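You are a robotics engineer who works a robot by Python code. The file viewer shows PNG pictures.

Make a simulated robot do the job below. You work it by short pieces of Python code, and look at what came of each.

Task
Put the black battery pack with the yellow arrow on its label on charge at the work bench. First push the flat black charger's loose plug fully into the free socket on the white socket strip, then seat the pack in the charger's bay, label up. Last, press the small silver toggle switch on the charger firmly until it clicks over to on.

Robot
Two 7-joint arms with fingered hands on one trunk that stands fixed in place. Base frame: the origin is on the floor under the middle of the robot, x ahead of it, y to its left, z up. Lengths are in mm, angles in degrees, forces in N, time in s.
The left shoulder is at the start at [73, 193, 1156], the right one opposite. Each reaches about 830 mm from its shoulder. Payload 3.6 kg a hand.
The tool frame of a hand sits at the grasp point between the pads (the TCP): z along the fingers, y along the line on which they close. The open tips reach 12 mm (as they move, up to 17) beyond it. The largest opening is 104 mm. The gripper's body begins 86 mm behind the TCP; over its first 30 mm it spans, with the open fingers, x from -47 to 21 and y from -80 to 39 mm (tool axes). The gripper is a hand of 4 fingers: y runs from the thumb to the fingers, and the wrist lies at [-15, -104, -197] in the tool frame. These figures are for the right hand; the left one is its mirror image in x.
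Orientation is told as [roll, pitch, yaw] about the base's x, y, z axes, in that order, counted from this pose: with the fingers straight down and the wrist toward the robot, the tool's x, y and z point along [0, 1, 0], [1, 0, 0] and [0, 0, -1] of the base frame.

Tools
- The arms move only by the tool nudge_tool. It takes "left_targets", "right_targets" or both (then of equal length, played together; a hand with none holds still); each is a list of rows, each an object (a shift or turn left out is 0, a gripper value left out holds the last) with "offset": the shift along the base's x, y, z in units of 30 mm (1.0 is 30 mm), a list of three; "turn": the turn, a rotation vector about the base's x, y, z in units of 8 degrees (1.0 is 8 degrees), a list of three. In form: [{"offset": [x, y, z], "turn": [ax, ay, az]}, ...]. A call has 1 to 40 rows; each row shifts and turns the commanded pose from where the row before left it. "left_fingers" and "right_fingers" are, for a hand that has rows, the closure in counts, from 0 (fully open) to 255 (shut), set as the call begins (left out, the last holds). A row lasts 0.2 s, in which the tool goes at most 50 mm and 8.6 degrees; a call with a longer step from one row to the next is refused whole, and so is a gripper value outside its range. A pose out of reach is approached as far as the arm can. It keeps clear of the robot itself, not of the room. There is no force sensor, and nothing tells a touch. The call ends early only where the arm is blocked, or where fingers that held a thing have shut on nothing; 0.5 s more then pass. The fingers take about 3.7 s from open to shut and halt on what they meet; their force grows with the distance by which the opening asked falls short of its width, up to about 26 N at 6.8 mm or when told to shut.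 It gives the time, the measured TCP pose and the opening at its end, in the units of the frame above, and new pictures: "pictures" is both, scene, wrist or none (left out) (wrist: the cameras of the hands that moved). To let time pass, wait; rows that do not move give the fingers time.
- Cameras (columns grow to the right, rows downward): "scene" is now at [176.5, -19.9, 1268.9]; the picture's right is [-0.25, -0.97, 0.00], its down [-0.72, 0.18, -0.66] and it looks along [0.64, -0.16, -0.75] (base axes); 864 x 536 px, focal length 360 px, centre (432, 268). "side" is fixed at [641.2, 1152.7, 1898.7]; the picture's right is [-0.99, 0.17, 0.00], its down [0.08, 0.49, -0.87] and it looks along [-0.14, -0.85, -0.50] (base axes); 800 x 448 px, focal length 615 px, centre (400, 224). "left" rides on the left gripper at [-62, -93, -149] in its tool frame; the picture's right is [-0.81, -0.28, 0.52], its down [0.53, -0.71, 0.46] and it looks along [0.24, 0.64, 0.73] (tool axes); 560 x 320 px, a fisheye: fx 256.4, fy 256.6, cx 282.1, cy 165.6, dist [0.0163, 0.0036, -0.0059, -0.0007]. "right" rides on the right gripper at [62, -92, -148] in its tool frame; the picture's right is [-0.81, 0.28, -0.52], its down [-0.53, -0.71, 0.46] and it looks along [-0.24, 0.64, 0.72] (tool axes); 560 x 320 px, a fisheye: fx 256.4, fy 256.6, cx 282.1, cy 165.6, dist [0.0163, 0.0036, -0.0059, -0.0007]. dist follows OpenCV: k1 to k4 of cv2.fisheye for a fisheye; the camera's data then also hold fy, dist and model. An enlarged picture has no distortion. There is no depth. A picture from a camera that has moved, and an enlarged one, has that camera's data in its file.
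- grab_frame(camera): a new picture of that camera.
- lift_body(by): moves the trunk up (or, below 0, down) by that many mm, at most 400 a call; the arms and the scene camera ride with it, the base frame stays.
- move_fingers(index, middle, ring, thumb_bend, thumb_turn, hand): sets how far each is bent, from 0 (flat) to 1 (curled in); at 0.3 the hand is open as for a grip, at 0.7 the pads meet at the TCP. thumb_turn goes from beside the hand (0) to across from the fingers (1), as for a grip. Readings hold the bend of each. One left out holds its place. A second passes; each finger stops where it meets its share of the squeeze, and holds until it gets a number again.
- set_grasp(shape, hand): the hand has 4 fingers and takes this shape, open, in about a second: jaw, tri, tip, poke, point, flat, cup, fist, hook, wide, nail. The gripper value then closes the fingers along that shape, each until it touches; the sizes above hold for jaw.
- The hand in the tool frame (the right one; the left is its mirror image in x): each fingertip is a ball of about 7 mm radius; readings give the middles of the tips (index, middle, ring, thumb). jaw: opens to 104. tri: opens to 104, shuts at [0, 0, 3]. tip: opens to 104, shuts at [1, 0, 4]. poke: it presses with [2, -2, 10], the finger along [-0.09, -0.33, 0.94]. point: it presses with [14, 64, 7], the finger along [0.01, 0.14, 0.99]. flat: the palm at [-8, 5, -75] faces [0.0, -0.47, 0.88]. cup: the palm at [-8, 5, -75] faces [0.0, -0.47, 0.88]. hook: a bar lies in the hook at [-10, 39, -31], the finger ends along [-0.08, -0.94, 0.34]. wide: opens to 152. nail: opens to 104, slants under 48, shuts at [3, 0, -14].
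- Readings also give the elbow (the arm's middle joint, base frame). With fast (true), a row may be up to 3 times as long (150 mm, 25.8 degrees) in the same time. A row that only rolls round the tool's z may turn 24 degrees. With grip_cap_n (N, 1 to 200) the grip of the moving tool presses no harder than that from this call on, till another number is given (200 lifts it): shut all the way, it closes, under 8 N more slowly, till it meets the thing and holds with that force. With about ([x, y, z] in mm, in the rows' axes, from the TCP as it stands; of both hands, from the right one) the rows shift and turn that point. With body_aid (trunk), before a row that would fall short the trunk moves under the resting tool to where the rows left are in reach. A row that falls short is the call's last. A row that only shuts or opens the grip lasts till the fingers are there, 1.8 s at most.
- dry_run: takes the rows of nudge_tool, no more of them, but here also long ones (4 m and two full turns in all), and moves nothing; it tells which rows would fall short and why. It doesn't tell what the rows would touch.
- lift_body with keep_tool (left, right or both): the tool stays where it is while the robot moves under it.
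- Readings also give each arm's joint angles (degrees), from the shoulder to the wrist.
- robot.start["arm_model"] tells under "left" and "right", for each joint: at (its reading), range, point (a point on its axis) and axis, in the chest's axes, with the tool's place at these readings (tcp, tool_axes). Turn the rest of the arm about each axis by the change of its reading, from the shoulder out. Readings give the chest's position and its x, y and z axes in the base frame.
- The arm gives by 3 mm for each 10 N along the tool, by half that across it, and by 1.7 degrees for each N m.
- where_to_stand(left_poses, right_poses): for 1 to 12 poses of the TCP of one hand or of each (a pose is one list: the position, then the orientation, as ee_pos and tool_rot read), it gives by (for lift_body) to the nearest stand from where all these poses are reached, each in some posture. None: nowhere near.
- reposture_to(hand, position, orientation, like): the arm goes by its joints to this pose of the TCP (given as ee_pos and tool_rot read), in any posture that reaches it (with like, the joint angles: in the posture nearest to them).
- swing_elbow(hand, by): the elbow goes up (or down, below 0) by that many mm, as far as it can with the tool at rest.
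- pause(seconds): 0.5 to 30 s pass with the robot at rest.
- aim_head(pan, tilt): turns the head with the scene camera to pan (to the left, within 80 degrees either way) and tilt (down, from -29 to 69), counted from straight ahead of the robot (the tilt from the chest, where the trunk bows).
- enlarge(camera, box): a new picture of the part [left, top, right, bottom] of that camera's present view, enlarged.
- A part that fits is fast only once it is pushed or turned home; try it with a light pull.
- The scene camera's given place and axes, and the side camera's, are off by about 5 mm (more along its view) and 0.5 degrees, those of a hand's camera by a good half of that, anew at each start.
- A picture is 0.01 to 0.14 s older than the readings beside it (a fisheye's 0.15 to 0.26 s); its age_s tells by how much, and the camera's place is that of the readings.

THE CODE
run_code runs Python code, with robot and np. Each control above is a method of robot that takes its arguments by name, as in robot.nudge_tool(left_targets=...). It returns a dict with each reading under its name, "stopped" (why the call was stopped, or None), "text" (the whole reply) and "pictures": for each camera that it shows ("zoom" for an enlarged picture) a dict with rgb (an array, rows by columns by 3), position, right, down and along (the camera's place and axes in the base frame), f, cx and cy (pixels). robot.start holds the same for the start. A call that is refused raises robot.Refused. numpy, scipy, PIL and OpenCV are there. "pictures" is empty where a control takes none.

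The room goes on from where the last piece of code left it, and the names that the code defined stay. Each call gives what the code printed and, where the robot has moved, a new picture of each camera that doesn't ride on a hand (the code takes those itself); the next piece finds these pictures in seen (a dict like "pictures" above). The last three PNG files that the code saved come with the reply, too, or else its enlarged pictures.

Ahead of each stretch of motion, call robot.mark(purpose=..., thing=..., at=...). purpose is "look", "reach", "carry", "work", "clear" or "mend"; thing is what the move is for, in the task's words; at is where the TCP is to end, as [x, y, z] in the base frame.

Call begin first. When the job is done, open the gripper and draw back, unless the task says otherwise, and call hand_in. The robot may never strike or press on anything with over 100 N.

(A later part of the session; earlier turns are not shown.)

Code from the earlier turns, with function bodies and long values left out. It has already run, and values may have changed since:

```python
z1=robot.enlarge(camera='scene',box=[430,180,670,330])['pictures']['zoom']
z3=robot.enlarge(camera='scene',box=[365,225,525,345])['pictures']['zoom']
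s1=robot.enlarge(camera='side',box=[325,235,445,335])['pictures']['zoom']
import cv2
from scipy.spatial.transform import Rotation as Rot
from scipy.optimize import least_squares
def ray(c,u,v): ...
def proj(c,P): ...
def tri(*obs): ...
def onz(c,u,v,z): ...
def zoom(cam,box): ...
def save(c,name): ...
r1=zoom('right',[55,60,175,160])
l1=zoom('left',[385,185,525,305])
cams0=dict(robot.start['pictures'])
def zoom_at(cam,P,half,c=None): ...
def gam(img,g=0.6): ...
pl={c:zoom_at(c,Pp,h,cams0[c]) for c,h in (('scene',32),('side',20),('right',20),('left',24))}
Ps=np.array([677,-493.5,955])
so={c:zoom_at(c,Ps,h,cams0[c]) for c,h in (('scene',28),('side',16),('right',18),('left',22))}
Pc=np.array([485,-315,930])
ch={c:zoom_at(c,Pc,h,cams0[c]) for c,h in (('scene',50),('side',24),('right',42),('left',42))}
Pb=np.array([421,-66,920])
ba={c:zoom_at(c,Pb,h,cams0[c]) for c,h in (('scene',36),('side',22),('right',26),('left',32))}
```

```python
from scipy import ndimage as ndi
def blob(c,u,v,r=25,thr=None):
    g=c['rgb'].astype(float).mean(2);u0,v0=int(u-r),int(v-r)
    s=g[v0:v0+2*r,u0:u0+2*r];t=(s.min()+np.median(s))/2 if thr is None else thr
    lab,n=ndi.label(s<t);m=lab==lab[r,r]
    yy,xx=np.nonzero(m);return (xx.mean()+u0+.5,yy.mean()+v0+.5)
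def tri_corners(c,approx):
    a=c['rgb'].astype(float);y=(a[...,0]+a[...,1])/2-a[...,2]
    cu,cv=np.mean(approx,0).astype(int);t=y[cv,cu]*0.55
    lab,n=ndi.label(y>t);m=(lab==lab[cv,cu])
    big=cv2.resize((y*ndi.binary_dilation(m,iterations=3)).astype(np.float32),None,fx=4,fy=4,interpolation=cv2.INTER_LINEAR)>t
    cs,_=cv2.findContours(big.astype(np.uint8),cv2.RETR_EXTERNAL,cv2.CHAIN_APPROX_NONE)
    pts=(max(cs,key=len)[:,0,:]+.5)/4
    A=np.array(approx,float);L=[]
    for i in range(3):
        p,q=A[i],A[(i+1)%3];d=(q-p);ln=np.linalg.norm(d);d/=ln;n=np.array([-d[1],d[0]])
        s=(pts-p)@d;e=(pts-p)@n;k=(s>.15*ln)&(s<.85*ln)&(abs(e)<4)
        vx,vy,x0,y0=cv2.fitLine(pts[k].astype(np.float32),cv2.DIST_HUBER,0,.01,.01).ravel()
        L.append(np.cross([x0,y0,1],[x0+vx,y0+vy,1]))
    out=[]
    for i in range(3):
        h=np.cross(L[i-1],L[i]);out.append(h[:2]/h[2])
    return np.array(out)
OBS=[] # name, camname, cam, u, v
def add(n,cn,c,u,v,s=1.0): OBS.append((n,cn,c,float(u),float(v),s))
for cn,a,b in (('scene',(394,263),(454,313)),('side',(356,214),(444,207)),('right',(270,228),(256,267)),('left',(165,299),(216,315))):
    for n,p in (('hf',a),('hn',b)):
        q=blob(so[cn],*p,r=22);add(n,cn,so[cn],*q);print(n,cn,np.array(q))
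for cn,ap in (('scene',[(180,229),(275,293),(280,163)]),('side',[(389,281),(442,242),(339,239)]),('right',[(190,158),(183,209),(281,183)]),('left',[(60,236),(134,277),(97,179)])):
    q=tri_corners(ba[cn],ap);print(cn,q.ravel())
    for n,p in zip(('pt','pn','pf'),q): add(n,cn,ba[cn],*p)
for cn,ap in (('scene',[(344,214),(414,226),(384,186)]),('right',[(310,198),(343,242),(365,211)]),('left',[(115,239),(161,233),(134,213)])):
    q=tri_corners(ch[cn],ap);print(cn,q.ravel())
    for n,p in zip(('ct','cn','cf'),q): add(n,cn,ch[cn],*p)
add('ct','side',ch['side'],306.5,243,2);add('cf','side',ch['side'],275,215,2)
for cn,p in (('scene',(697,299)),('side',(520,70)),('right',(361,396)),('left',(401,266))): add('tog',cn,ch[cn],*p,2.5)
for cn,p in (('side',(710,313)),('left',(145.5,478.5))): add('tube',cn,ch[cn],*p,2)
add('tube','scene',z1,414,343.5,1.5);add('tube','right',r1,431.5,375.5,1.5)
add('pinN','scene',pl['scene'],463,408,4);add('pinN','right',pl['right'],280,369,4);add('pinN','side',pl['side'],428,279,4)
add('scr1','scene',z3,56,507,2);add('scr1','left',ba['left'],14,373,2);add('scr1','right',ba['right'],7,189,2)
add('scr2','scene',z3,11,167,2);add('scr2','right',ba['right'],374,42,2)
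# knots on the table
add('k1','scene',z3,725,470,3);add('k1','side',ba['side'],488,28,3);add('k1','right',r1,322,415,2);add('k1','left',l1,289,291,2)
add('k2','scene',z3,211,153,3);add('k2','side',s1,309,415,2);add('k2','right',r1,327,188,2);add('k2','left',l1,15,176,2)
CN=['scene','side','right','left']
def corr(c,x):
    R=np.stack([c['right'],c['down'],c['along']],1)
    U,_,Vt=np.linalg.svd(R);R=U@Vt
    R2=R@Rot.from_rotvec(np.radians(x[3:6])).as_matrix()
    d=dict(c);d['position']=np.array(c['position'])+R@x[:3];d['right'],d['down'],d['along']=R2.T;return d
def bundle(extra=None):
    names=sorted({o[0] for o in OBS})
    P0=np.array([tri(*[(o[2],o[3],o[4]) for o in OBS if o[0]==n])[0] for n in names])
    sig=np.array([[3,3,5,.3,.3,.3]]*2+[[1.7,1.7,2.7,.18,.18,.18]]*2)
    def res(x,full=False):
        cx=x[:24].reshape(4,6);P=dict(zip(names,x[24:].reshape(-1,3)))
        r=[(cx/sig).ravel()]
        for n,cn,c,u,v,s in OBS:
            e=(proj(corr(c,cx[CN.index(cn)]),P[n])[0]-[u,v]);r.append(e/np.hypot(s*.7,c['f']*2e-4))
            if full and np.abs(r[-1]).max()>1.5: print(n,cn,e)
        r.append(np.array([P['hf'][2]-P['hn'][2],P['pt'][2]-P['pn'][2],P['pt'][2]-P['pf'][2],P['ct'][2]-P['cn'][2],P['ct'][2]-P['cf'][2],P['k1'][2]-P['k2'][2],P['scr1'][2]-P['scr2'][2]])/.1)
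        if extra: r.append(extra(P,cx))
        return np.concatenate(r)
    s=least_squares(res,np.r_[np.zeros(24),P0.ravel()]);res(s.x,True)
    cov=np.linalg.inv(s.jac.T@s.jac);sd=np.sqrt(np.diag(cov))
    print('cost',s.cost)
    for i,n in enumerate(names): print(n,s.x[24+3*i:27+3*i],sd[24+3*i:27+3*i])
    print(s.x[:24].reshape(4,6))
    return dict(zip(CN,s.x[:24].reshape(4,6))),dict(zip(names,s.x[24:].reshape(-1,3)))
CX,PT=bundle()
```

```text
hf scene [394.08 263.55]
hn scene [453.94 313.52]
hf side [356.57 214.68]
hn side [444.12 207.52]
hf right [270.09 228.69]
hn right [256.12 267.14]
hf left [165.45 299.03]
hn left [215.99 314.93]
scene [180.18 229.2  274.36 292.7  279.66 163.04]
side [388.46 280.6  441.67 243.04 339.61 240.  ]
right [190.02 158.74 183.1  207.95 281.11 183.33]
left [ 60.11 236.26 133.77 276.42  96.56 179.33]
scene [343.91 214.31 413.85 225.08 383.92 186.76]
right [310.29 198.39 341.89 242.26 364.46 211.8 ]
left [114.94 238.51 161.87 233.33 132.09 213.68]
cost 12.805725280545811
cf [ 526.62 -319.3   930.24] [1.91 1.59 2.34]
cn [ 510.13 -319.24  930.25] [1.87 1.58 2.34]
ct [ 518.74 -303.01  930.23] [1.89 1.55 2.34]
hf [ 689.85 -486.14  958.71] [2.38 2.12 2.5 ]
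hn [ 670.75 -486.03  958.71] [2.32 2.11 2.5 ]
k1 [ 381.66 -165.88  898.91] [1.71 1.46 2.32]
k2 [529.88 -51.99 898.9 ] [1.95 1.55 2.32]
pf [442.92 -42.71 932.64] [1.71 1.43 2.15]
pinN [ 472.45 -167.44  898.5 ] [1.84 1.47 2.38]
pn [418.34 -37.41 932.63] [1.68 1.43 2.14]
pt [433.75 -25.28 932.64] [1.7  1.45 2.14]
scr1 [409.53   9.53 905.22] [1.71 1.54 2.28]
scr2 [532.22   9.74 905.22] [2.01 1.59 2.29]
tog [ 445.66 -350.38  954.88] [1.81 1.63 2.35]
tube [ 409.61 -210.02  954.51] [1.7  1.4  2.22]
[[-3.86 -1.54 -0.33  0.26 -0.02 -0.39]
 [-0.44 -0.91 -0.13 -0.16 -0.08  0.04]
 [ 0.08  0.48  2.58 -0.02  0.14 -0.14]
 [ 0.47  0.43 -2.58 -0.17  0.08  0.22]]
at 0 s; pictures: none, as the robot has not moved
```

```python
from scipy.spatial import ConvexHull
def C(c,cn): return corr(c,CX[cn])
_k=np.arange(200)+.5;_ph=np.arccos(1-2*_k/200);_th=np.pi*(1+5**.5)*_k
SPH=np.stack([np.cos(_th)*np.sin(_ph),np.sin(_th)*np.sin(_ph),np.cos(_ph)],1)
SG=np.array([[a,b,c] for a in(-1,1) for b in(-1,1) for c in(-1,1)],float)
_t=np.linspace(0,2*np.pi,32,endpoint=False)
def rbox_hull(c,cen,R,size,r):
    cs=(SG*(np.array(size)/2-r))@R.T+cen
    pts=[]
    for q in cs:
        d=q-c['position'];d/=np.linalg.norm(d);a=np.cross(d,c['right']);a/=np.linalg.norm(a);b=np.cross(d,a)
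        pts.append(q+r*(np.cos(_t)[:,None]*a+np.sin(_t)[:,None]*b))
    uv=proj(c,np.vstack(pts));h=ConvexHull(uv);return uv[h.vertices],h.equations
def sd_hull(eq,p): return (p@eq[:,:2].T+eq[:,2]).max(1)
def dark_edge(c,thr):
    g=c['rgb'].astype(np.float32);g=g[...,0]
    m=(cv2.resize(g,None,fx=2,fy=2,interpolation=cv2.INTER_LINEAR)<thr).astype(np.uint8)
    cs,_=cv2.findContours(m,cv2.RETR_LIST,cv2.CHAIN_APPROX_NONE)
    return (np.vstack([k[:,0,:] for k in cs if len(k)>60])+.5)/2
def edge_pts(c,hull,rng=10,step=4,minstep=40):
    # search along normals for dark-inside/bright-outside edge
    g=ndi.gaussian_filter(c['rgb'][...,0].astype(float),.7);out=[]
    cen=hull.mean(0);H,W=g.shape
    P=np.vstack([hull,hull[:1]]);L=np.r_[0,np.cumsum(np.linalg.norm(np.diff(P,axis=0),axis=1))]
    for s in np.arange(0,L[-1],step):
        i=np.searchsorted(L,s,side='right')-1;d=P[i+1]-P[i];d/=np.linalg.norm(d);p=P[i]+d*(s-L[i]);n=np.array([d[1],-d[0]])
        if n@(p-cen)<0:n=-n
        t=np.arange(-rng-3,rng+3.01,.25);q=p+t[:,None]*n
        if q.min()<1 or q[:,0].max()>W-2 or q[:,1].max()>H-2: continue
        v=ndi.map_coordinates(g,[q[:,1]-.5,q[:,0]-.5],order=1);gr=v[8:]-v[:-8];tt=t[4:-4]
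        j=np.argmax(gr*(abs(tt)<=rng))
        if gr[j]>minstep*.6 and v[min(j+16,len(v)-1)]-v[max(j-8,0)]>minstep: out.append(p+tt[j]*n)
    return np.array(out).reshape(-1,2)
def fit_box(views,x0,free,iters=(14,7,4),minstep=40):
    # x: cen(3), rpy(3), size(3), r
    x=np.array(x0,float);free=np.array(free)
    for rng in iters:
        E=[edge_pts(c,rbox_hull(c,x[:3],Rot.from_euler('xyz',x[3:6],degrees=True).as_matrix(),x[6:9],x[9])[0],rng,minstep=minstep) for c in views]
        def res(y):
            z=x.copy();z[free]=y;R=Rot.from_euler('xyz',z[3:6],degrees=True).as_matrix()
            return np.concatenate([sd_hull(rbox_hull(c,z[:3],R,z[6:9],z[9])[1],e) for c,e in zip(views,E) if len(e)])
        s=least_squares(res,x[free],loss='cauchy',f_scale=1.0,diff_step=None,x_scale=1.0);x[free]=s.x
    print('fit',x,'med res',np.median(abs(s.fun)),[len(e) for e in E]);return x,E
def draw(c,polys=(),pts=(),g=.7,closed=True):
    im=gam(c['rgb'],g).copy()
    for p in polys: cv2.polylines(im,[np.round((np.array(p)-.5)*16).astype(np.int32)],closed,(0,255,0),1,cv2.LINE_AA,4)
    for p in pts: cv2.circle(im,tuple(np.round((np.array(p)-.5)*16).astype(int).tolist()),20,(255,0,0),-1,cv2.LINE_AA,4)
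    return im
def bh(c,x): return rbox_hull(c,x[:3],Rot.from_euler('xyz',x[3:6],degrees=True).as_matrix(),x[6:9],x[9])[0]
def sheet(ims,cols=2):
    H=max(i.shape[0] for i in ims);W=max(i.shape[1] for i in ims);rows=(len(ims)+cols-1)//cols
    o=np.zeros((H*rows,W*cols,3),np.uint8)
    for k,i in enumerate(ims): o[k//cols*H:k//cols*H+i.shape[0],k%cols*W:k%cols*W+i.shape[1]]=i
    return o
V=[C(pl[k],k) for k in CN]
for u,v in ((182,122),(335,205),(238,315),(90,232)): print(onz(V[3],u,v,939.5))
xp,E=fit_box(V,[481,-162,928,0,0,27,34,36,22,4],range(10),iters=(20,10,5,3))
save(sheet([draw(c,[bh(c,xp)],e) for c,e in zip(V,E)]),'a.png')
V=[C(ba[k],k) for k in CN]
for u,v in ((165,122),(768,108),(795,340),(150,355)): print(onz(V[0],u,v,932))
xb,E=fit_box(V,[425,-66,916,0,0,-12,48,92,33,3],[0,1,2,5,6,7,8,9],iters=(20,10,5,3))
save(sheet([draw(c,[bh(c,xb)],e) for c,e in zip(V,E)]),'b.png')
```

```text
[ 499.85 -171.12  939.5 ]
[ 472.   -182.14  939.5 ]
[ 460.98 -152.86  939.5 ]
[ 487.75 -140.92  939.5 ]
fit [ 480.94 -162.54  929.75   -1.79   -0.02   21.86   35.91   40.     24.14    6.26] med res 0.46362327355387833 [184, 117, 152, 152]
[456.13 -26.28 932.  ]
[ 435.72 -121.97  932.  ]
[ 391.49 -112.41  932.  ]
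[412.06 -17.21 932.  ]
fit [425.15 -65.84 915.46   0.     0.   -12.1   49.34  92.37  33.66   4.38] med res 0.2592404453858421 [309, 139, 227, 233]
at 0 s; pictures: a.png, b.png
```

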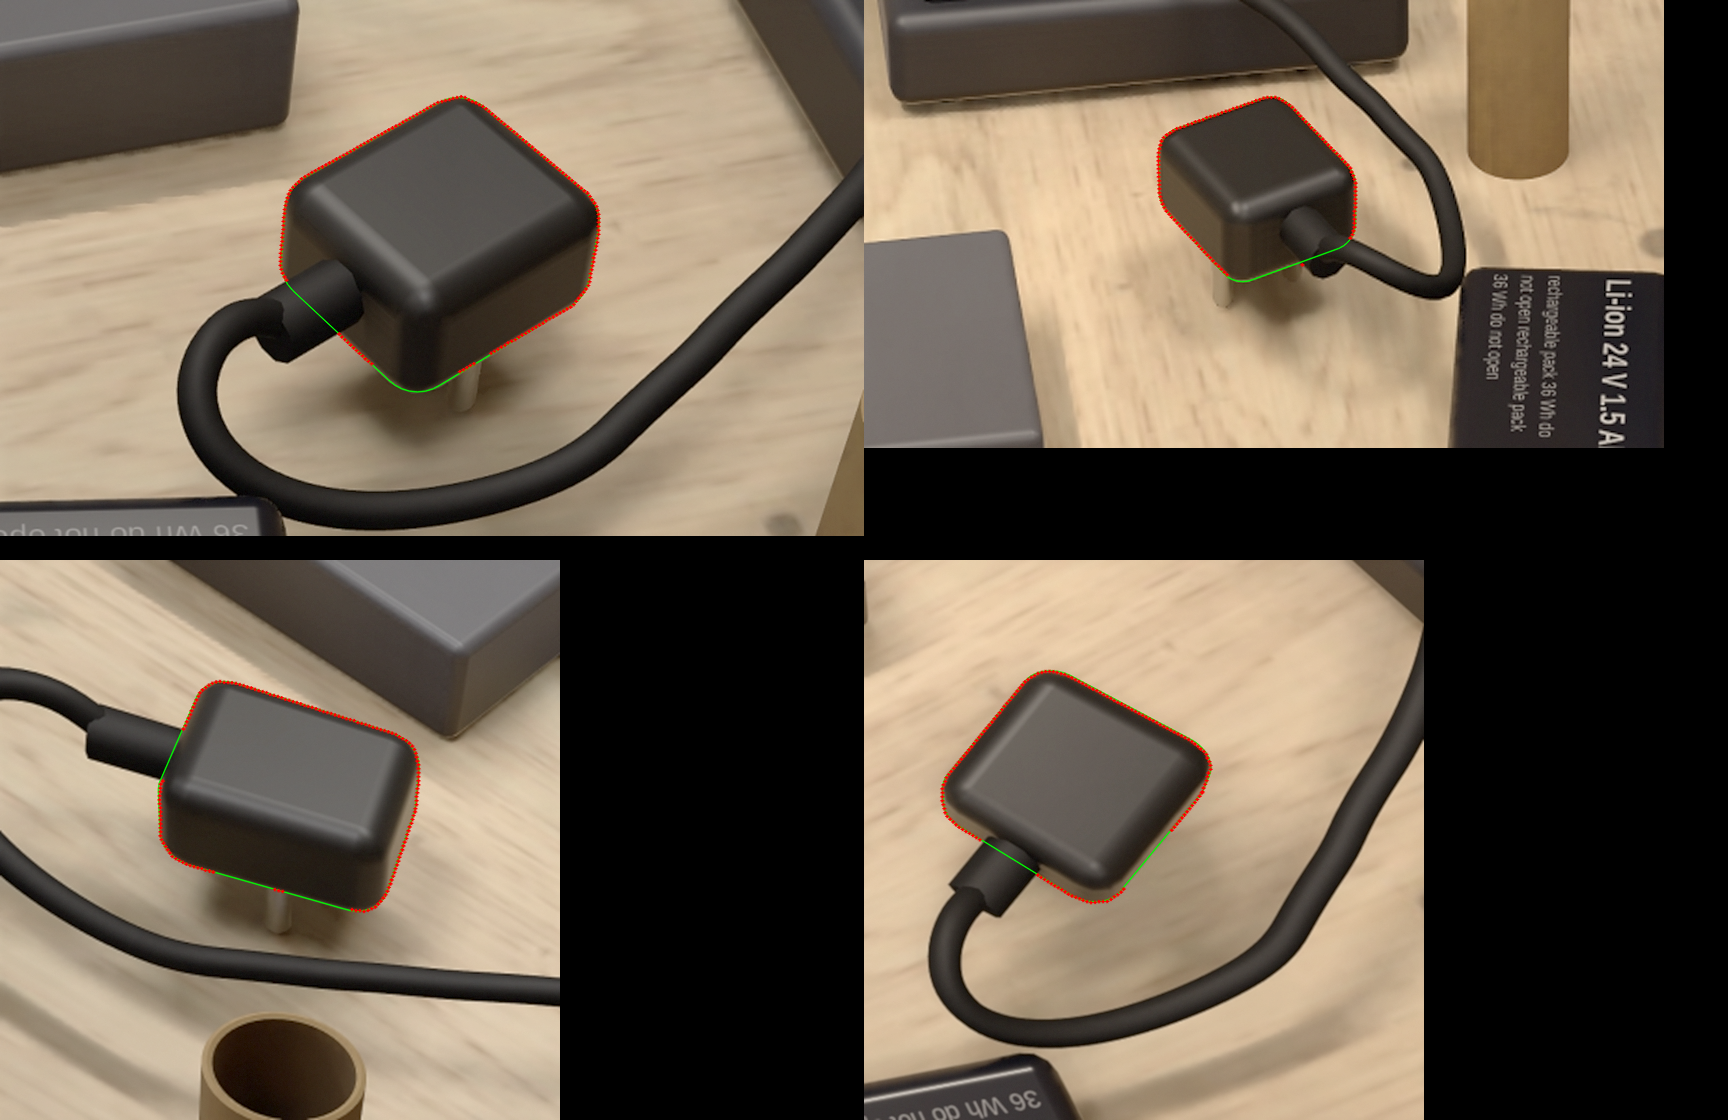

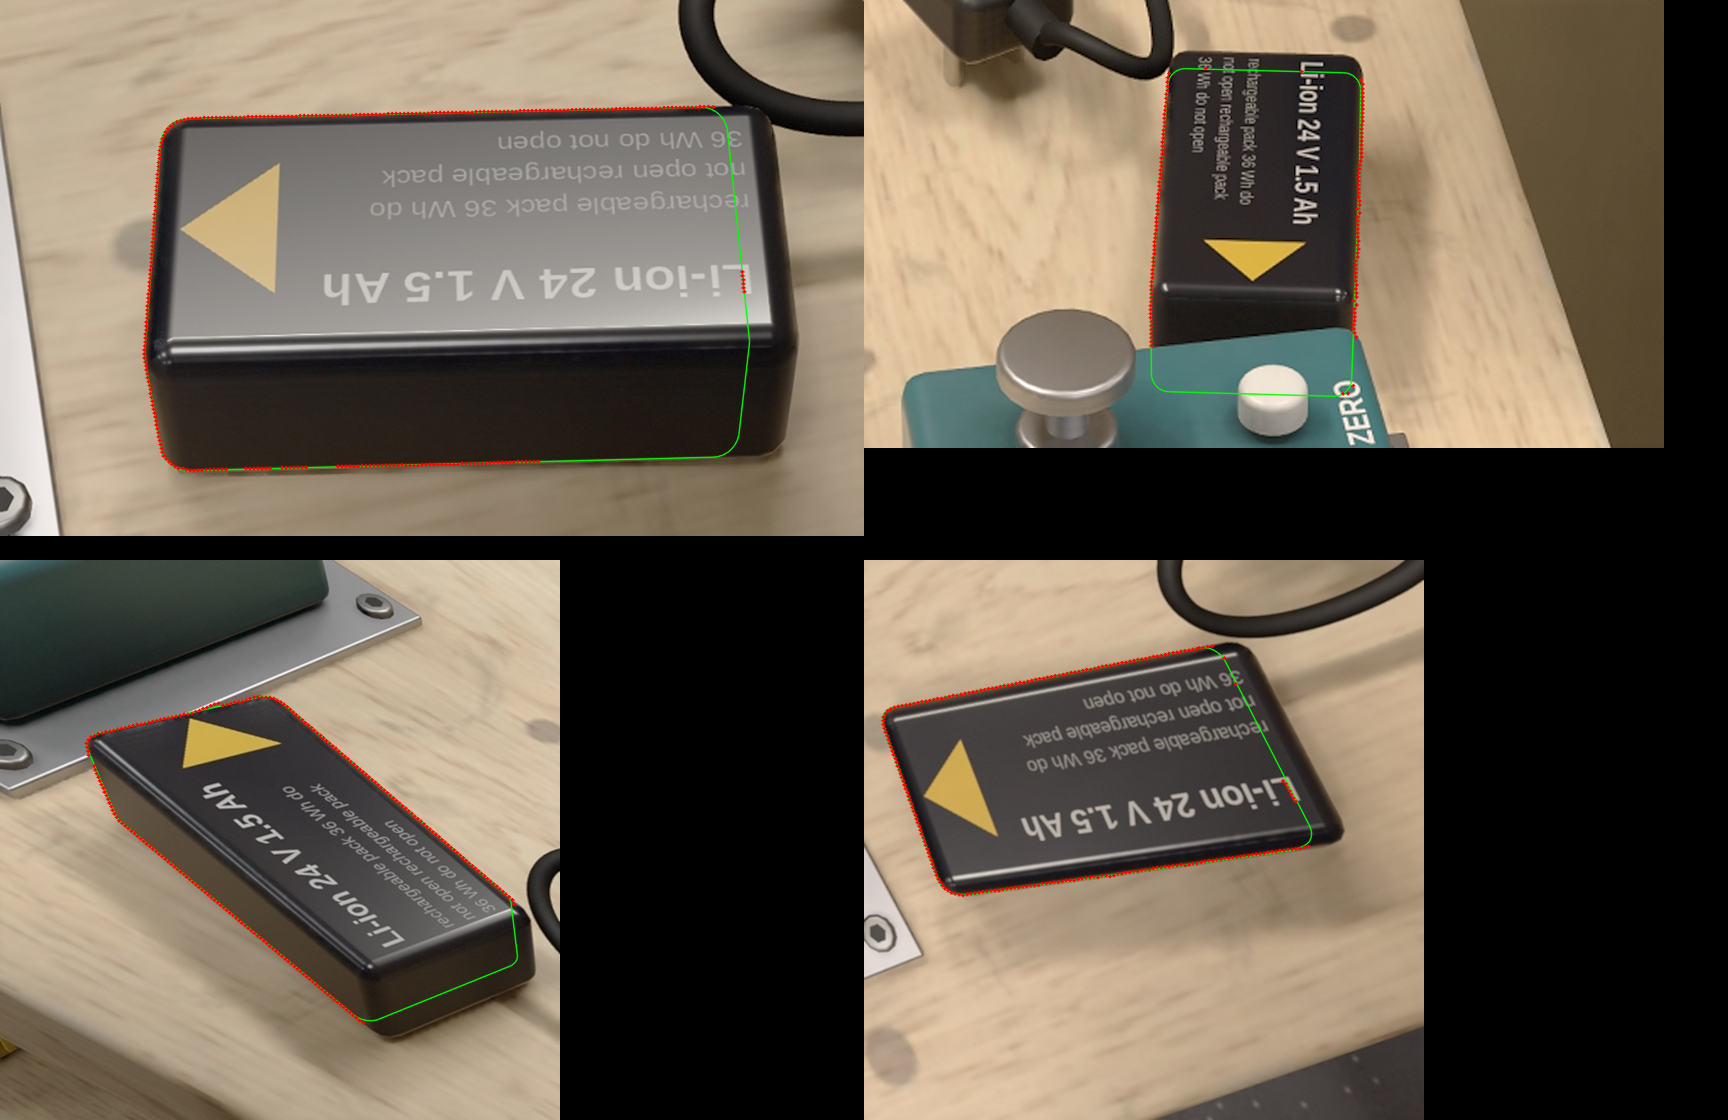

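```python
V=[C(ba[k],k) for k in CN]
xb,E=fit_box(V,[424.3,-69.6,915.5,0,0,-12.1,49.3,100,33.6,4.3],[0,1,2,5,6,7,8,9],iters=(8,5,3))
Vc={k:C(ch[k],k) for k in CN};Vp={k:C(pl[k],k) for k in CN}
print('pin far',onz(Vp['side'],360,303,899.5),'pin near',PT['pinN'])
# bay rim top corners
print('rim far-left',tri((Vc['scene'],146,141),(Vc['right'],232,43),(Vc['side'],218,314)))
print('rim far-right',tri((Vc['scene'],507,88),(Vc['right'],522,236),(Vc['side'],192,113),(Vc['left'],190,136)))
print('rim near-right',tri((Vc['scene'],630,224),(Vc['right'],448,354),(Vc['side'],384,99),(Vc['left'],315,205)))
print('rim near-left',tri((Vc['scene'],236,293),(Vc['right'],127,146),(Vc['side'],420,300)))
print('toggle base',tri((Vc['scene'],634,333),(Vc['side'],487,139),(Vc['left'],341,270)))
# cord: trace in the left view, intersect with side/right/scene polylines
def polyd(P,p):
    P=np.array(P,float);a,b=P[:-1],P[1:];t=np.clip(((p-a)*(b-a)).sum(1)/((b-a)**2).sum(1),0,1);return np.linalg.norm(a+t[:,None]*(b-a)-p,axis=1).min()
cs_=[(400,270),(420,280),(436,285),(445,276),(444,255),(436,232),(418,213),(398,194),(370,172),(345,152),(320,133),(290,111),(260,93),(235,84),(217,82),(205,88),(199,105),(201,130),(209,147)]
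cz=[(120,298),(103,304),(92,325),(96,352),(120,373),(160,381),(200,378),(240,369),(265,353),(285,331),(320,298),(350,270),(380,238),(405,200),(430,162),(460,120),(490,88),(515,65),(527,55)]
cl=[(148,191),(138,205),(142,221),(160,227),(195,222),(230,207),(250,175),(272,140),(287,95),(300,50),(318,0)]
S1=C(s1,'side');Z1=C(z1,'scene');L1=C(l1,'left')
CORD=[]
for u,v in cz:
    zs=np.arange(900,990,.25);P=np.array([onz(Z1,u,v,z) for z in zs]);uv=proj(S1,P);ul=proj(L1,P)
    d=np.array([polyd(cs_,p)+(polyd(cl,q) if q[1]>0 else 0) for p,q in zip(uv,ul)]);j=d.argmin();CORD.append(P[j]);print(P[j],round(d[j],1))
print('cord root',onz(S1,209,147,912))
SC=C(cams0['scene'],'scene');SI=C(cams0['side'],'side')
print('table corner',onz(SC,781,293,899),onz(SC,655,178,899),onz(SC,0,465,899))
print('wall/floor',onz(SC,580,400,0),onz(SC,640,530,0))
print('cab corner',tri((SC,528,16),(C(cams0['left'],'left'),400,0)))
print('cab left bottom',tri((SC,284,31),(C(cams0['left'],'left'),249,99),(SI,222,299)))
print('cab left top',tri((C(cams0['left'],'left'),197,49),(SI,213,237)))
print('cab right top',onz(SI,224,158,1260))
print('printer tray',tri((Z1,133,168),(S1,268,264)), 'green btn',tri((SC,432,149),(S1,80,212)))
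```

```text
fit [424.34 -69.53 915.48   0.     0.   -12.09  49.39  99.97  33.82   4.57] med res 0.2637145655571089 [389, 188, 257, 296]
pin far [ 489.9  -159.43  899.5 ] pin near [ 472.45 -167.44  898.5 ]
rim far-left (array([ 549.38, -255.98,  939.51]), array([0.96, 0.98, 0.55]))
rim far-right (array([ 547.47, -366.27,  940.25]), array([0.32, 0.35, 0.24, 0.37]))
rim near-right (array([ 487.22, -365.87,  939.96]), array([0.29, 0.17, 0.35, 0.33]))
rim near-left (array([ 489.45, -253.98,  938.76]), array([0.69, 0.52, 0.42]))
toggle base (array([ 457.16, -350.37,  931.82]), array([0.59, 0.64, 0.21]))
[ 466.88 -129.47  936.75] 5.5
[ 445.1  -115.24  960.5 ] 2.4
[ 457.44 -116.43  936.25] 2.0
[ 448.74 -115.54  932.  ] 0.9
[ 443.39 -123.04  924.75] 4.6
[ 440.05 -136.96  920.25] 0.3
[ 437.26 -150.64  921.25] 0.7
[ 437.03 -165.27  922.25] 0.8
[ 438.81 -174.67  926.25] 2.2
[ 444.4  -183.91  929.25] 1.1
[ 453.37 -200.32  932.75] 0.1
[ 462.02 -215.3   934.75] 1.7
[ 472.68 -231.49  937.  ] 0.1
[ 484.7  -245.99  942.  ] 1.3
[ 497.42 -261.18  946.75] 1.8
[ 562.48 -319.44  903.75] 0.9
[ 566.6  -332.49  916.  ] 0.2
[ 542.23 -320.7   948.5 ] 0.1
[ 552.89 -333.71  943.5 ] 0.0
cord root [ 563.43 -308.16  912.  ]
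table corner [ 349.78 -532.69  899.  ] [ 617.14 -540.11  899.  ] [358.46 349.14 899.  ]
wall/floor [ 542.21 -657.96    0.  ] [ 159.04 -633.61    0.  ]
cab corner (array([ 850.98, -352.02, 1100.14]), array([1.94, 1.94]))
cab left bottom (array([ 843.07,   47.23, 1103.7 ]), array([0.98, 2.34, 2.  ]))
cab left top (array([ 838.13,   48.16, 1259.26]), array([2.31, 2.31]))
cab right top [ 844.92 -339.21 1260.  ]
printer tray (array([ 541.09, -158.42,  927.21]), array([0.35, 0.35])) green btn (array([ 647.02, -134.17,  993.86]), array([0.16, 0.16]))
at 0 s; pictures: none, as the robot has not moved
```

```python
R0=np.array([[0,1,0],[1,0,0],[0,0,-1.]]).T
def Rof(rpy): return Rot.from_euler('xyz',rpy,degrees=True)
def Rtool(rpy): return Rof(rpy).as_matrix()@R0
CMD={'p':np.array(robot.start['right_ee_pos'],float),'r':Rof(robot.start['right_tool_rot'])}
def rows_from(poses,p=None,r=None):
    p=CMD['p'] if p is None else p;r=CMD['r'] if r is None else r;rows=[]
    for q,s in poses:
        s=s if isinstance(s,Rot) else Rof(s);q=np.array(q,float)
        rows.append({'offset':((q-p)/30).tolist(),'turn':(np.degrees((s*r.inv()).as_rotvec())/8).tolist()});p,r=q,s
    return rows
key=[([481,-162,1000],[0,0,22]),([481,-162,938],[0,0,22]),([500,-180,1010],[0,0,22]),([680,-484,1015],[0,0,0]),([680,-484,975],[0,0,0]),([680,-484,1040],[0,0,0]),([424,-60,1000],[0,0,-12]),([424,-60,928],[0,0,-12]),([424,-60,1000],[0,0,-12]),([518,-300,1010],[0,0,0]),([518,-300,958],[0,0,0])]
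d=robot.dry_run(right_targets=rows_from(key));print(d['text']);print(d.keys())
print(robot.where_to_stand(right_poses=[list(a)+list(b) for a,b in key])['text'])
# own arm model
AM=robot.start['arm_model']['right']
def fk(q,chest=None,axes=None):
    chest=np.array(robot.start['chest position'] if chest is None else chest);A=np.array(robot.start['chest axes'] if axes is None else axes).T
    R=np.eye(3);t=np.zeros(3);pts=[]
    for i in range(7):
        p=np.array(AM['point'][i]);a=np.array(AM['axis'][i]);pts.append(R@p+t)
        Ri=Rot.from_rotvec(a/np.linalg.norm(a)*np.radians(q[i]-AM['at'][i])).as_matrix()
        t=t+R@(p-Ri@p);R=R@Ri
    return A@(R@AM['tcp']+t)+chest,A@R@np.array(AM['tool_axes']).T,np.array(pts)@A.T+chest
def ik(p,rpy,q0):
    Rt=Rtool(rpy);lo,hi=np.array(AM['range']).T
    def res(q):
        a,b,_=fk(q);return np.r_[a-p,200*Rot.from_matrix(b@Rt.T).as_rotvec(),.01*(q-q0)]
    s=least_squares(res,np.clip(q0,lo+.1,hi-.1),bounds=(lo,hi));return s.x,np.linalg.norm(s.fun[:6])
q=np.array(AM['at']);print(fk(q)[:2])
for a,b in key:
    q,e=ik(np.array(a,float),b,q);print(a,b,q,round(e,1),'elbow',fk(q)[2][3])
```

```text
every row is in reach
right fingertips at the last pose, as now bent (base frame): [[576.0, -294.0, 956.0], [577.0, -311.0, 955.0], [577.0, -328.0, 959.0], [459.0, -300.0, 957.0]]
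dict_keys(['stopped', 'text', 'every row is in reach', 'right fingertips at the last pose, as now bent (base frame)', 'pictures'])
by: None
(array([ 279.48, -406.1 , 1176.13]), array([[-0.,  1.,  0.],
       [ 1.,  0.,  0.],
       [ 0., -0., -1.]]))
[481, -162, 1000] [0, 0, 22] [-43.25 116.65  78.08 127.17  72.01 -61.52  48.09] 0.0 elbow [ 232.74 -458.22 1200.86]
[481, -162, 938] [0, 0, 22] [-51.08 116.81  74.21 127.6   60.32 -56.08  52.72] 0.0 elbow [ 237.93 -457.98 1176.9 ]
[500, -180, 1010] [0, 0, 22] [-43.4  115.92  79.52 122.19  75.76 -61.09  41.49] 0.0 elbow [ 229.5  -460.25 1200.14]
[680, -484, 1015] [0, 0, 0] [-55.42 132.54  92.63  33.78  95.96 -60.93 -15.73] 0.0 elbow [ 304.49 -402.36 1179.95]
[680, -484, 975] [0, 0, 0] [-60.05 131.33  92.71  36.    96.75 -56.46 -15.29] 0.0 elbow [ 301.16 -407.22 1161.21]
[680, -484, 1040] [0, 0, 0] [-52.53 134.15  92.57  30.76  95.79 -63.77 -16.9 ] 0.0 elbow [ 308.79 -395.73 1192.41]
[424, -60, 1000] [0, 0, -12] [ -55.88  146.41   94.34  134.84   63.06 -105.62  107.97] 0.0 elbow [ 348.03 -340.55 1182.79]
[424, -60, 928] [0, 0, -12] [ -63.51  146.46   85.48  135.11   50.01 -101.85  110.93] 0.0 elbow [ 349.01 -340.35 1141.57]
[424, -60, 1000] [0, 0, -12] [ -55.88  146.41   94.34  134.85   63.06 -105.62  107.97] 0.0 elbow [ 348.03 -340.55 1182.8 ]
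[518, -300, 1010] [0, 0, 0] [-58.04 105.32  96.47 116.65  69.42 -70.7   44.99] 0.0 elbow [ 183.34 -485.42 1165.19]
[518, -300, 958] [0, 0, 0] [-63.65 104.67  92.91 117.5   62.81 -64.    48.29] 0.0 elbow [ 180.41 -486.61 1152.75]
at 0 s; pictures: scene, side
```

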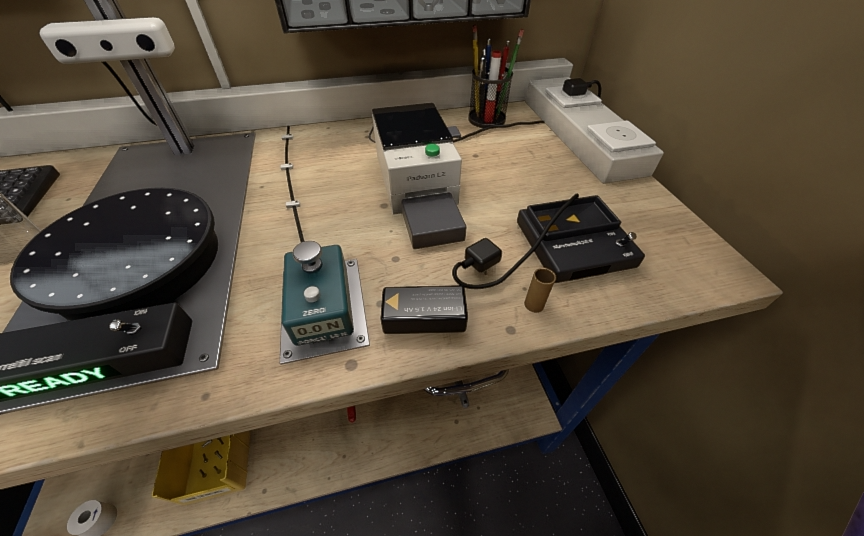

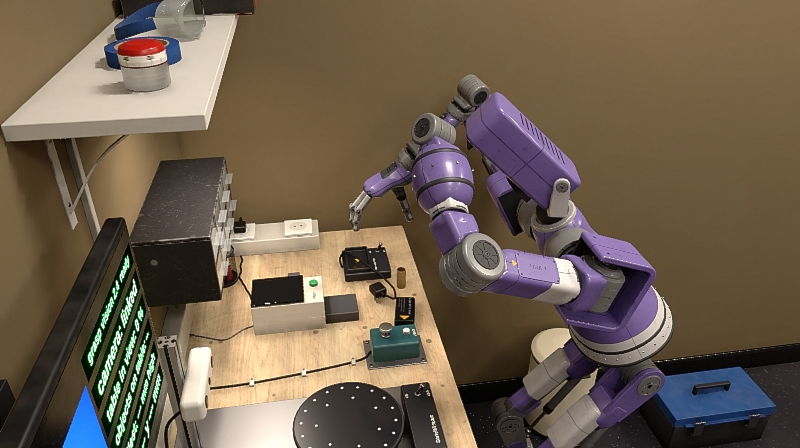

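```python
from scipy.spatial.transform import Slerp
from math import comb
LOG=[]
def brief(r):
    for k in ('stopped','time_s','right_ee_pos','right_tool_rot','right_grip_width','right_bend','right_fingertips','right_joint angles','right_elbow','chest position'): print(' ',k,r.get(k))
    print('  cmd',CMD['p'],CMD['r'].as_euler('xyz',degrees=True))
def curve(ctrl,rpy,n,rot_span=(0,1),p0=None,r0=None):
    p0=CMD['p'] if p0 is None else p0;r0=CMD['r'] if r0 is None else r0
    P=np.array([p0]+list(ctrl),float);m=len(P)-1;t=np.linspace(0,1,400)
    B=sum(comb(m,i)*(t**i*(1-t)**(m-i))[:,None]*P[i] for i in range(m+1))
    L=np.r_[0,np.cumsum(np.linalg.norm(np.diff(B,axis=0),axis=1)+1e-9)];L/=L[-1]
    r1=r0 if rpy is None else (rpy if isinstance(rpy,Rot) else Rof(rpy))
    sl=Slerp([0,1],Rot.concatenate([r0,r1]));out=[]
    for k in range(1,n+1):
        u=k/n;s=u*u*(3-2*u)
        out.append((np.array([np.interp(s,L,B[:,j]) for j in range(3)]),sl(float(np.clip((s-rot_span[0])/(rot_span[1]-rot_span[0]),0,1)))))
    return out
def play(poses,quiet=False,**kw):
    global last
    r=robot.nudge_tool(right_targets=rows_from(poses),**kw);last=r
    CMD['p']=np.array(poses[-1][0],float);CMD['r']=poses[-1][1] if isinstance(poses[-1][1],Rot) else Rof(poses[-1][1])
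    LOG.append(r)
    if r['stopped']: print(r['text'])
    if not quiet: brief(r)
    return r
robot.mark(purpose='reach',thing="charger's loose plug",at=[480,-160,938])
r=robot.set_grasp(shape='tri',hand='right');brief(r)
r=play(curve([[400,-270,1120],[480,-160.2,1060],[480,-160.2,980]],[0,0,21.9],12,(0,.9)),right_fingers=130,pictures='wrist')
print(r['text'])
w=r['pictures']['right'];save(cv2.resize(w['rgb'],None,fx=2,fy=2,interpolation=cv2.INTER_CUBIC),'a.png')
```

```text
stopped None
  time_s 0.9
  right_ee_pos [279.2, -406.3, 1175.0]
  right_tool_rot [0.0, 0.0, 0.0]
  right_grip_width 102.4
  right_bend [0.31, 0.3, 0.92, 0.3, 0.97]
  right_fingertips [[7.4, 58.0, 2.9], [-8.7, 59.3, 3.9], [-24.7, -7.0, -49.8], [0.0, -58.9, 2.0]]
  right_joint angles [1.8, 77.7, 91.8, 124.5, 101.5, -115.2, 24.7]
  right_elbow [54.2, -505.8, 1120.5]
  chest position [55.8, 0.5, 1166.1]
  cmd [ 279.2 -406.3 1175. ] [0. 0. 0.]
  stopped None
  time_s 3.8
  right_ee_pos [478.9, -159.6, 978.5]
  right_tool_rot [0.0, -0.1, 22.0]
  right_grip_width 50.1
  right_bend [0.5, 0.5, 0.95, 0.5, 1.0]
  right_fingertips [[8.0, 32.8, 3.9], [-9.1, 33.0, 3.5], [-24.8, -6.8, -54.8], [-0.9, -33.1, 2.7]]
  right_joint angles [-33.5, 119.1, 62.3, 128.1, 68.8, -53.8, 53.4]
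  right_elbow [232.8, -454.9, 1221.9]
  chest position [55.7, 0.5, 1166.5]
  cmd [ 480.  -160.2  980. ] [ 0.   0.  21.9]
time_s: 3.8
left_ee_pos: [485.2, -2.4, 1237.1]
left_tool_rot: [0.0, 0.0, 0.0]
left_grip_width: 103.7
left_shape: jaw
left_bend: [0.3, 0.3, 0.3, 0.3, 0.97]
left_fingertips: [[-6.4, 58.7, 3.0], [11.4, 58.8, 4.4], [28.0, 59.9, -0.1], [0.4, -59.1, 2.4]]
left_joint angles: [138.6, 15.7, -60.1, 94.2, 73.4, -115.1, 70.3]
left_elbow: [359.3, 253.6, 1272.5]
right_ee_pos: [478.9, -159.6, 978.5]
right_tool_rot: [0.0, -0.1, 22.0]
right_grip_width: 50.1
right_shape: tri
right_bend: [0.5, 0.5, 0.95, 0.5, 1.0]
right_fingertips: [[8.0, 32.8, 3.9], [-9.1, 33.0, 3.5], [-24.8, -6.8, -54.8], [-0.9, -33.1, 2.7]]
right_joint angles: [-33.5, 119.1, 62.3, 128.1, 68.8, -53.8, 53.4]
right_elbow: [232.8, -454.9, 1221.9]
right joints allow a turn about the tool's z of: [90.0, -140.0]
trunk travel left (down, up): [-389.0, 147.0]
chest position: [55.7, 0.5, 1166.5]
chest axes: [[0.8742, 0.0, -0.4856], [0.0, 1.0, 0.0], [0.4856, 0.0, 0.8742]]
head pan, tilt: [-14.3, 48.3]
at 4 s; pictures: scene, side, a.png
```

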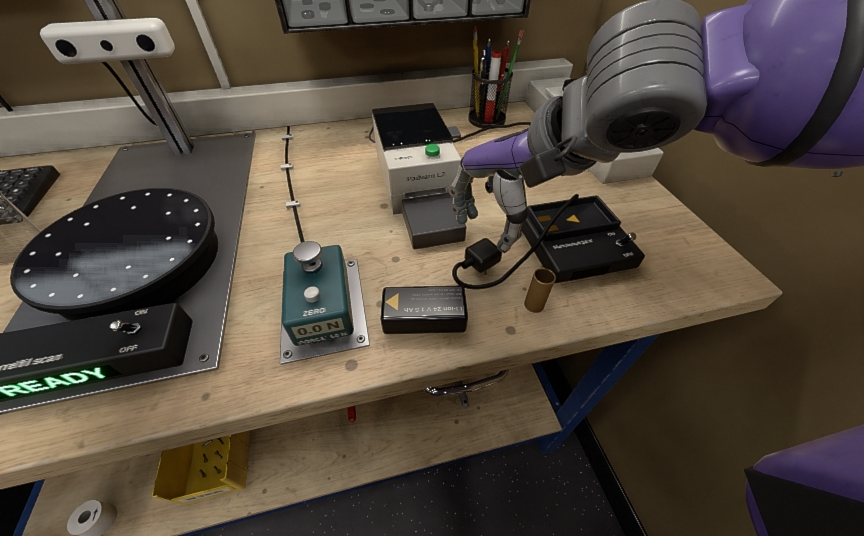

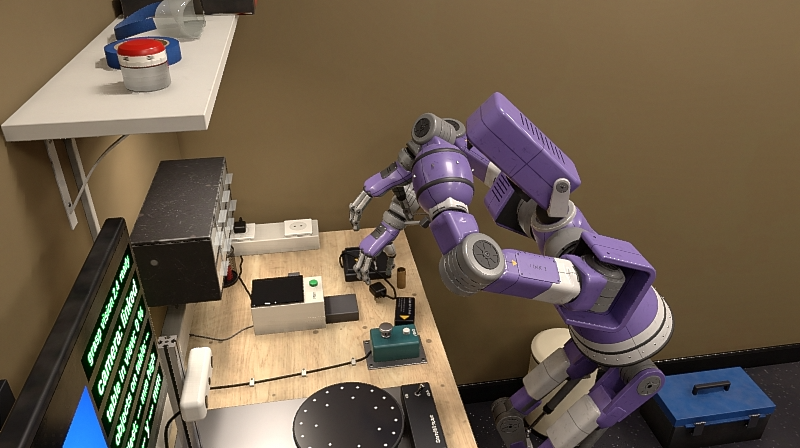

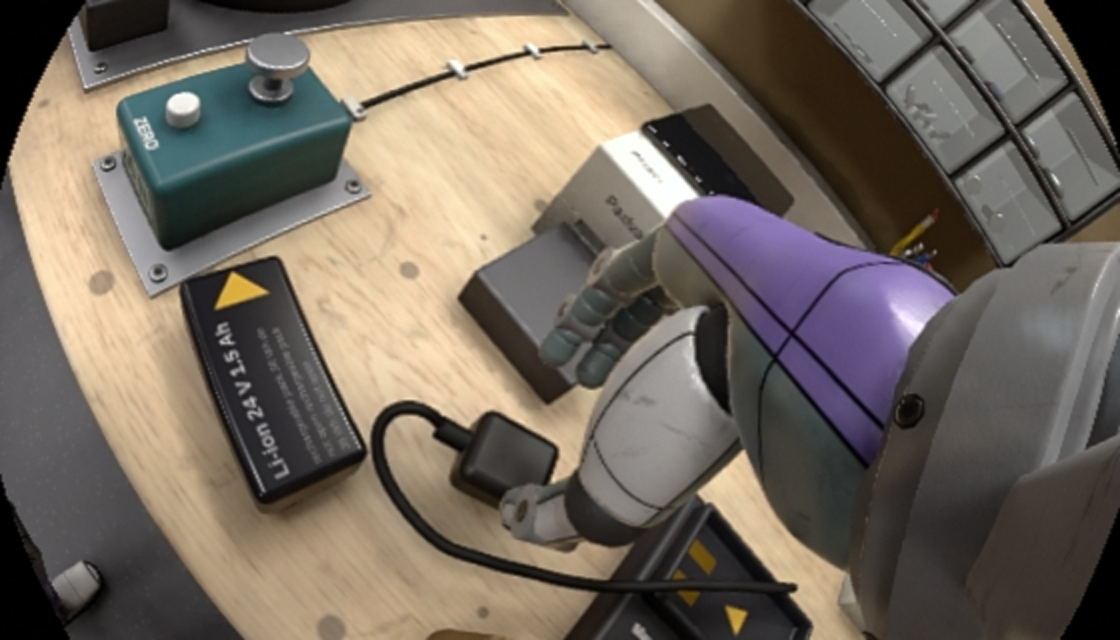

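```python
def tips(r): return np.array(r['right_fingertips'])@Rtool(r['right_tool_rot']).T+r['right_ee_pos']
def circ(c,P,rad):
    d=P-c['position'];d/=np.linalg.norm(d);a=np.cross(d,c['right']);a/=np.linalg.norm(a);b=np.cross(d,a)
    return proj(c,P+rad*(np.cos(_t)[:,None]*a+np.sin(_t)[:,None]*b))
rh=last;T=tips(rh);print(T)
hv={c:zoom_at(c,[480,-161,962],h) for c,h in (('scene',42),('side',20),('right',50),('left',32))}
ims=[]
for k in CN:
    c=C(hv[k],k);ims.append(draw(c,[circ(c,T[i],7) for i in (0,1,3)]+[bh(c,xp)]))
save(sheet(ims),'a.png')
ha=zoom_at('right',(PT['pt']+PT['scr1'])/2,34);hb=zoom_at('right',(PT['k2']+PT['scr2'])/2,34);hc=zoom_at('right',PT['ct'],25);hd=zoom_at('right',PT['k1'],20)
ims=[]
for c in (ha,hb,hc,hd):
    cc=C(c,'right');P=[proj(cc,PT[n])[0] for n in PT];ims.append(draw(cc,[],[p for p in P if abs(p).max()<1000]))
    print({n:np.round(p,1).tolist() for n,p in zip(PT,P) if p.min()>0 and p.max()<560})
save(sheet(ims),'b.png')
```

```text
[[ 506.32 -139.89  974.66]
 [ 512.91 -155.67  975.06]
 [ 481.8  -185.18 1033.29]
 [ 448.55 -172.83  975.74]]
{'pn': [390.9, 395.5], 'pt': [449.3, 296.9], 'scr1': [156.3, 281.7]}
{'k2': [409.7, 448.7], 'scr2': [179.4, 120.1]}
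{'cf': [370.8, 356.0], 'cn': [331.6, 487.6], 'ct': [260.7, 308.6]}
{'k1': [252.5, 371.2]}
at 4 s; pictures: a.png, b.png
```

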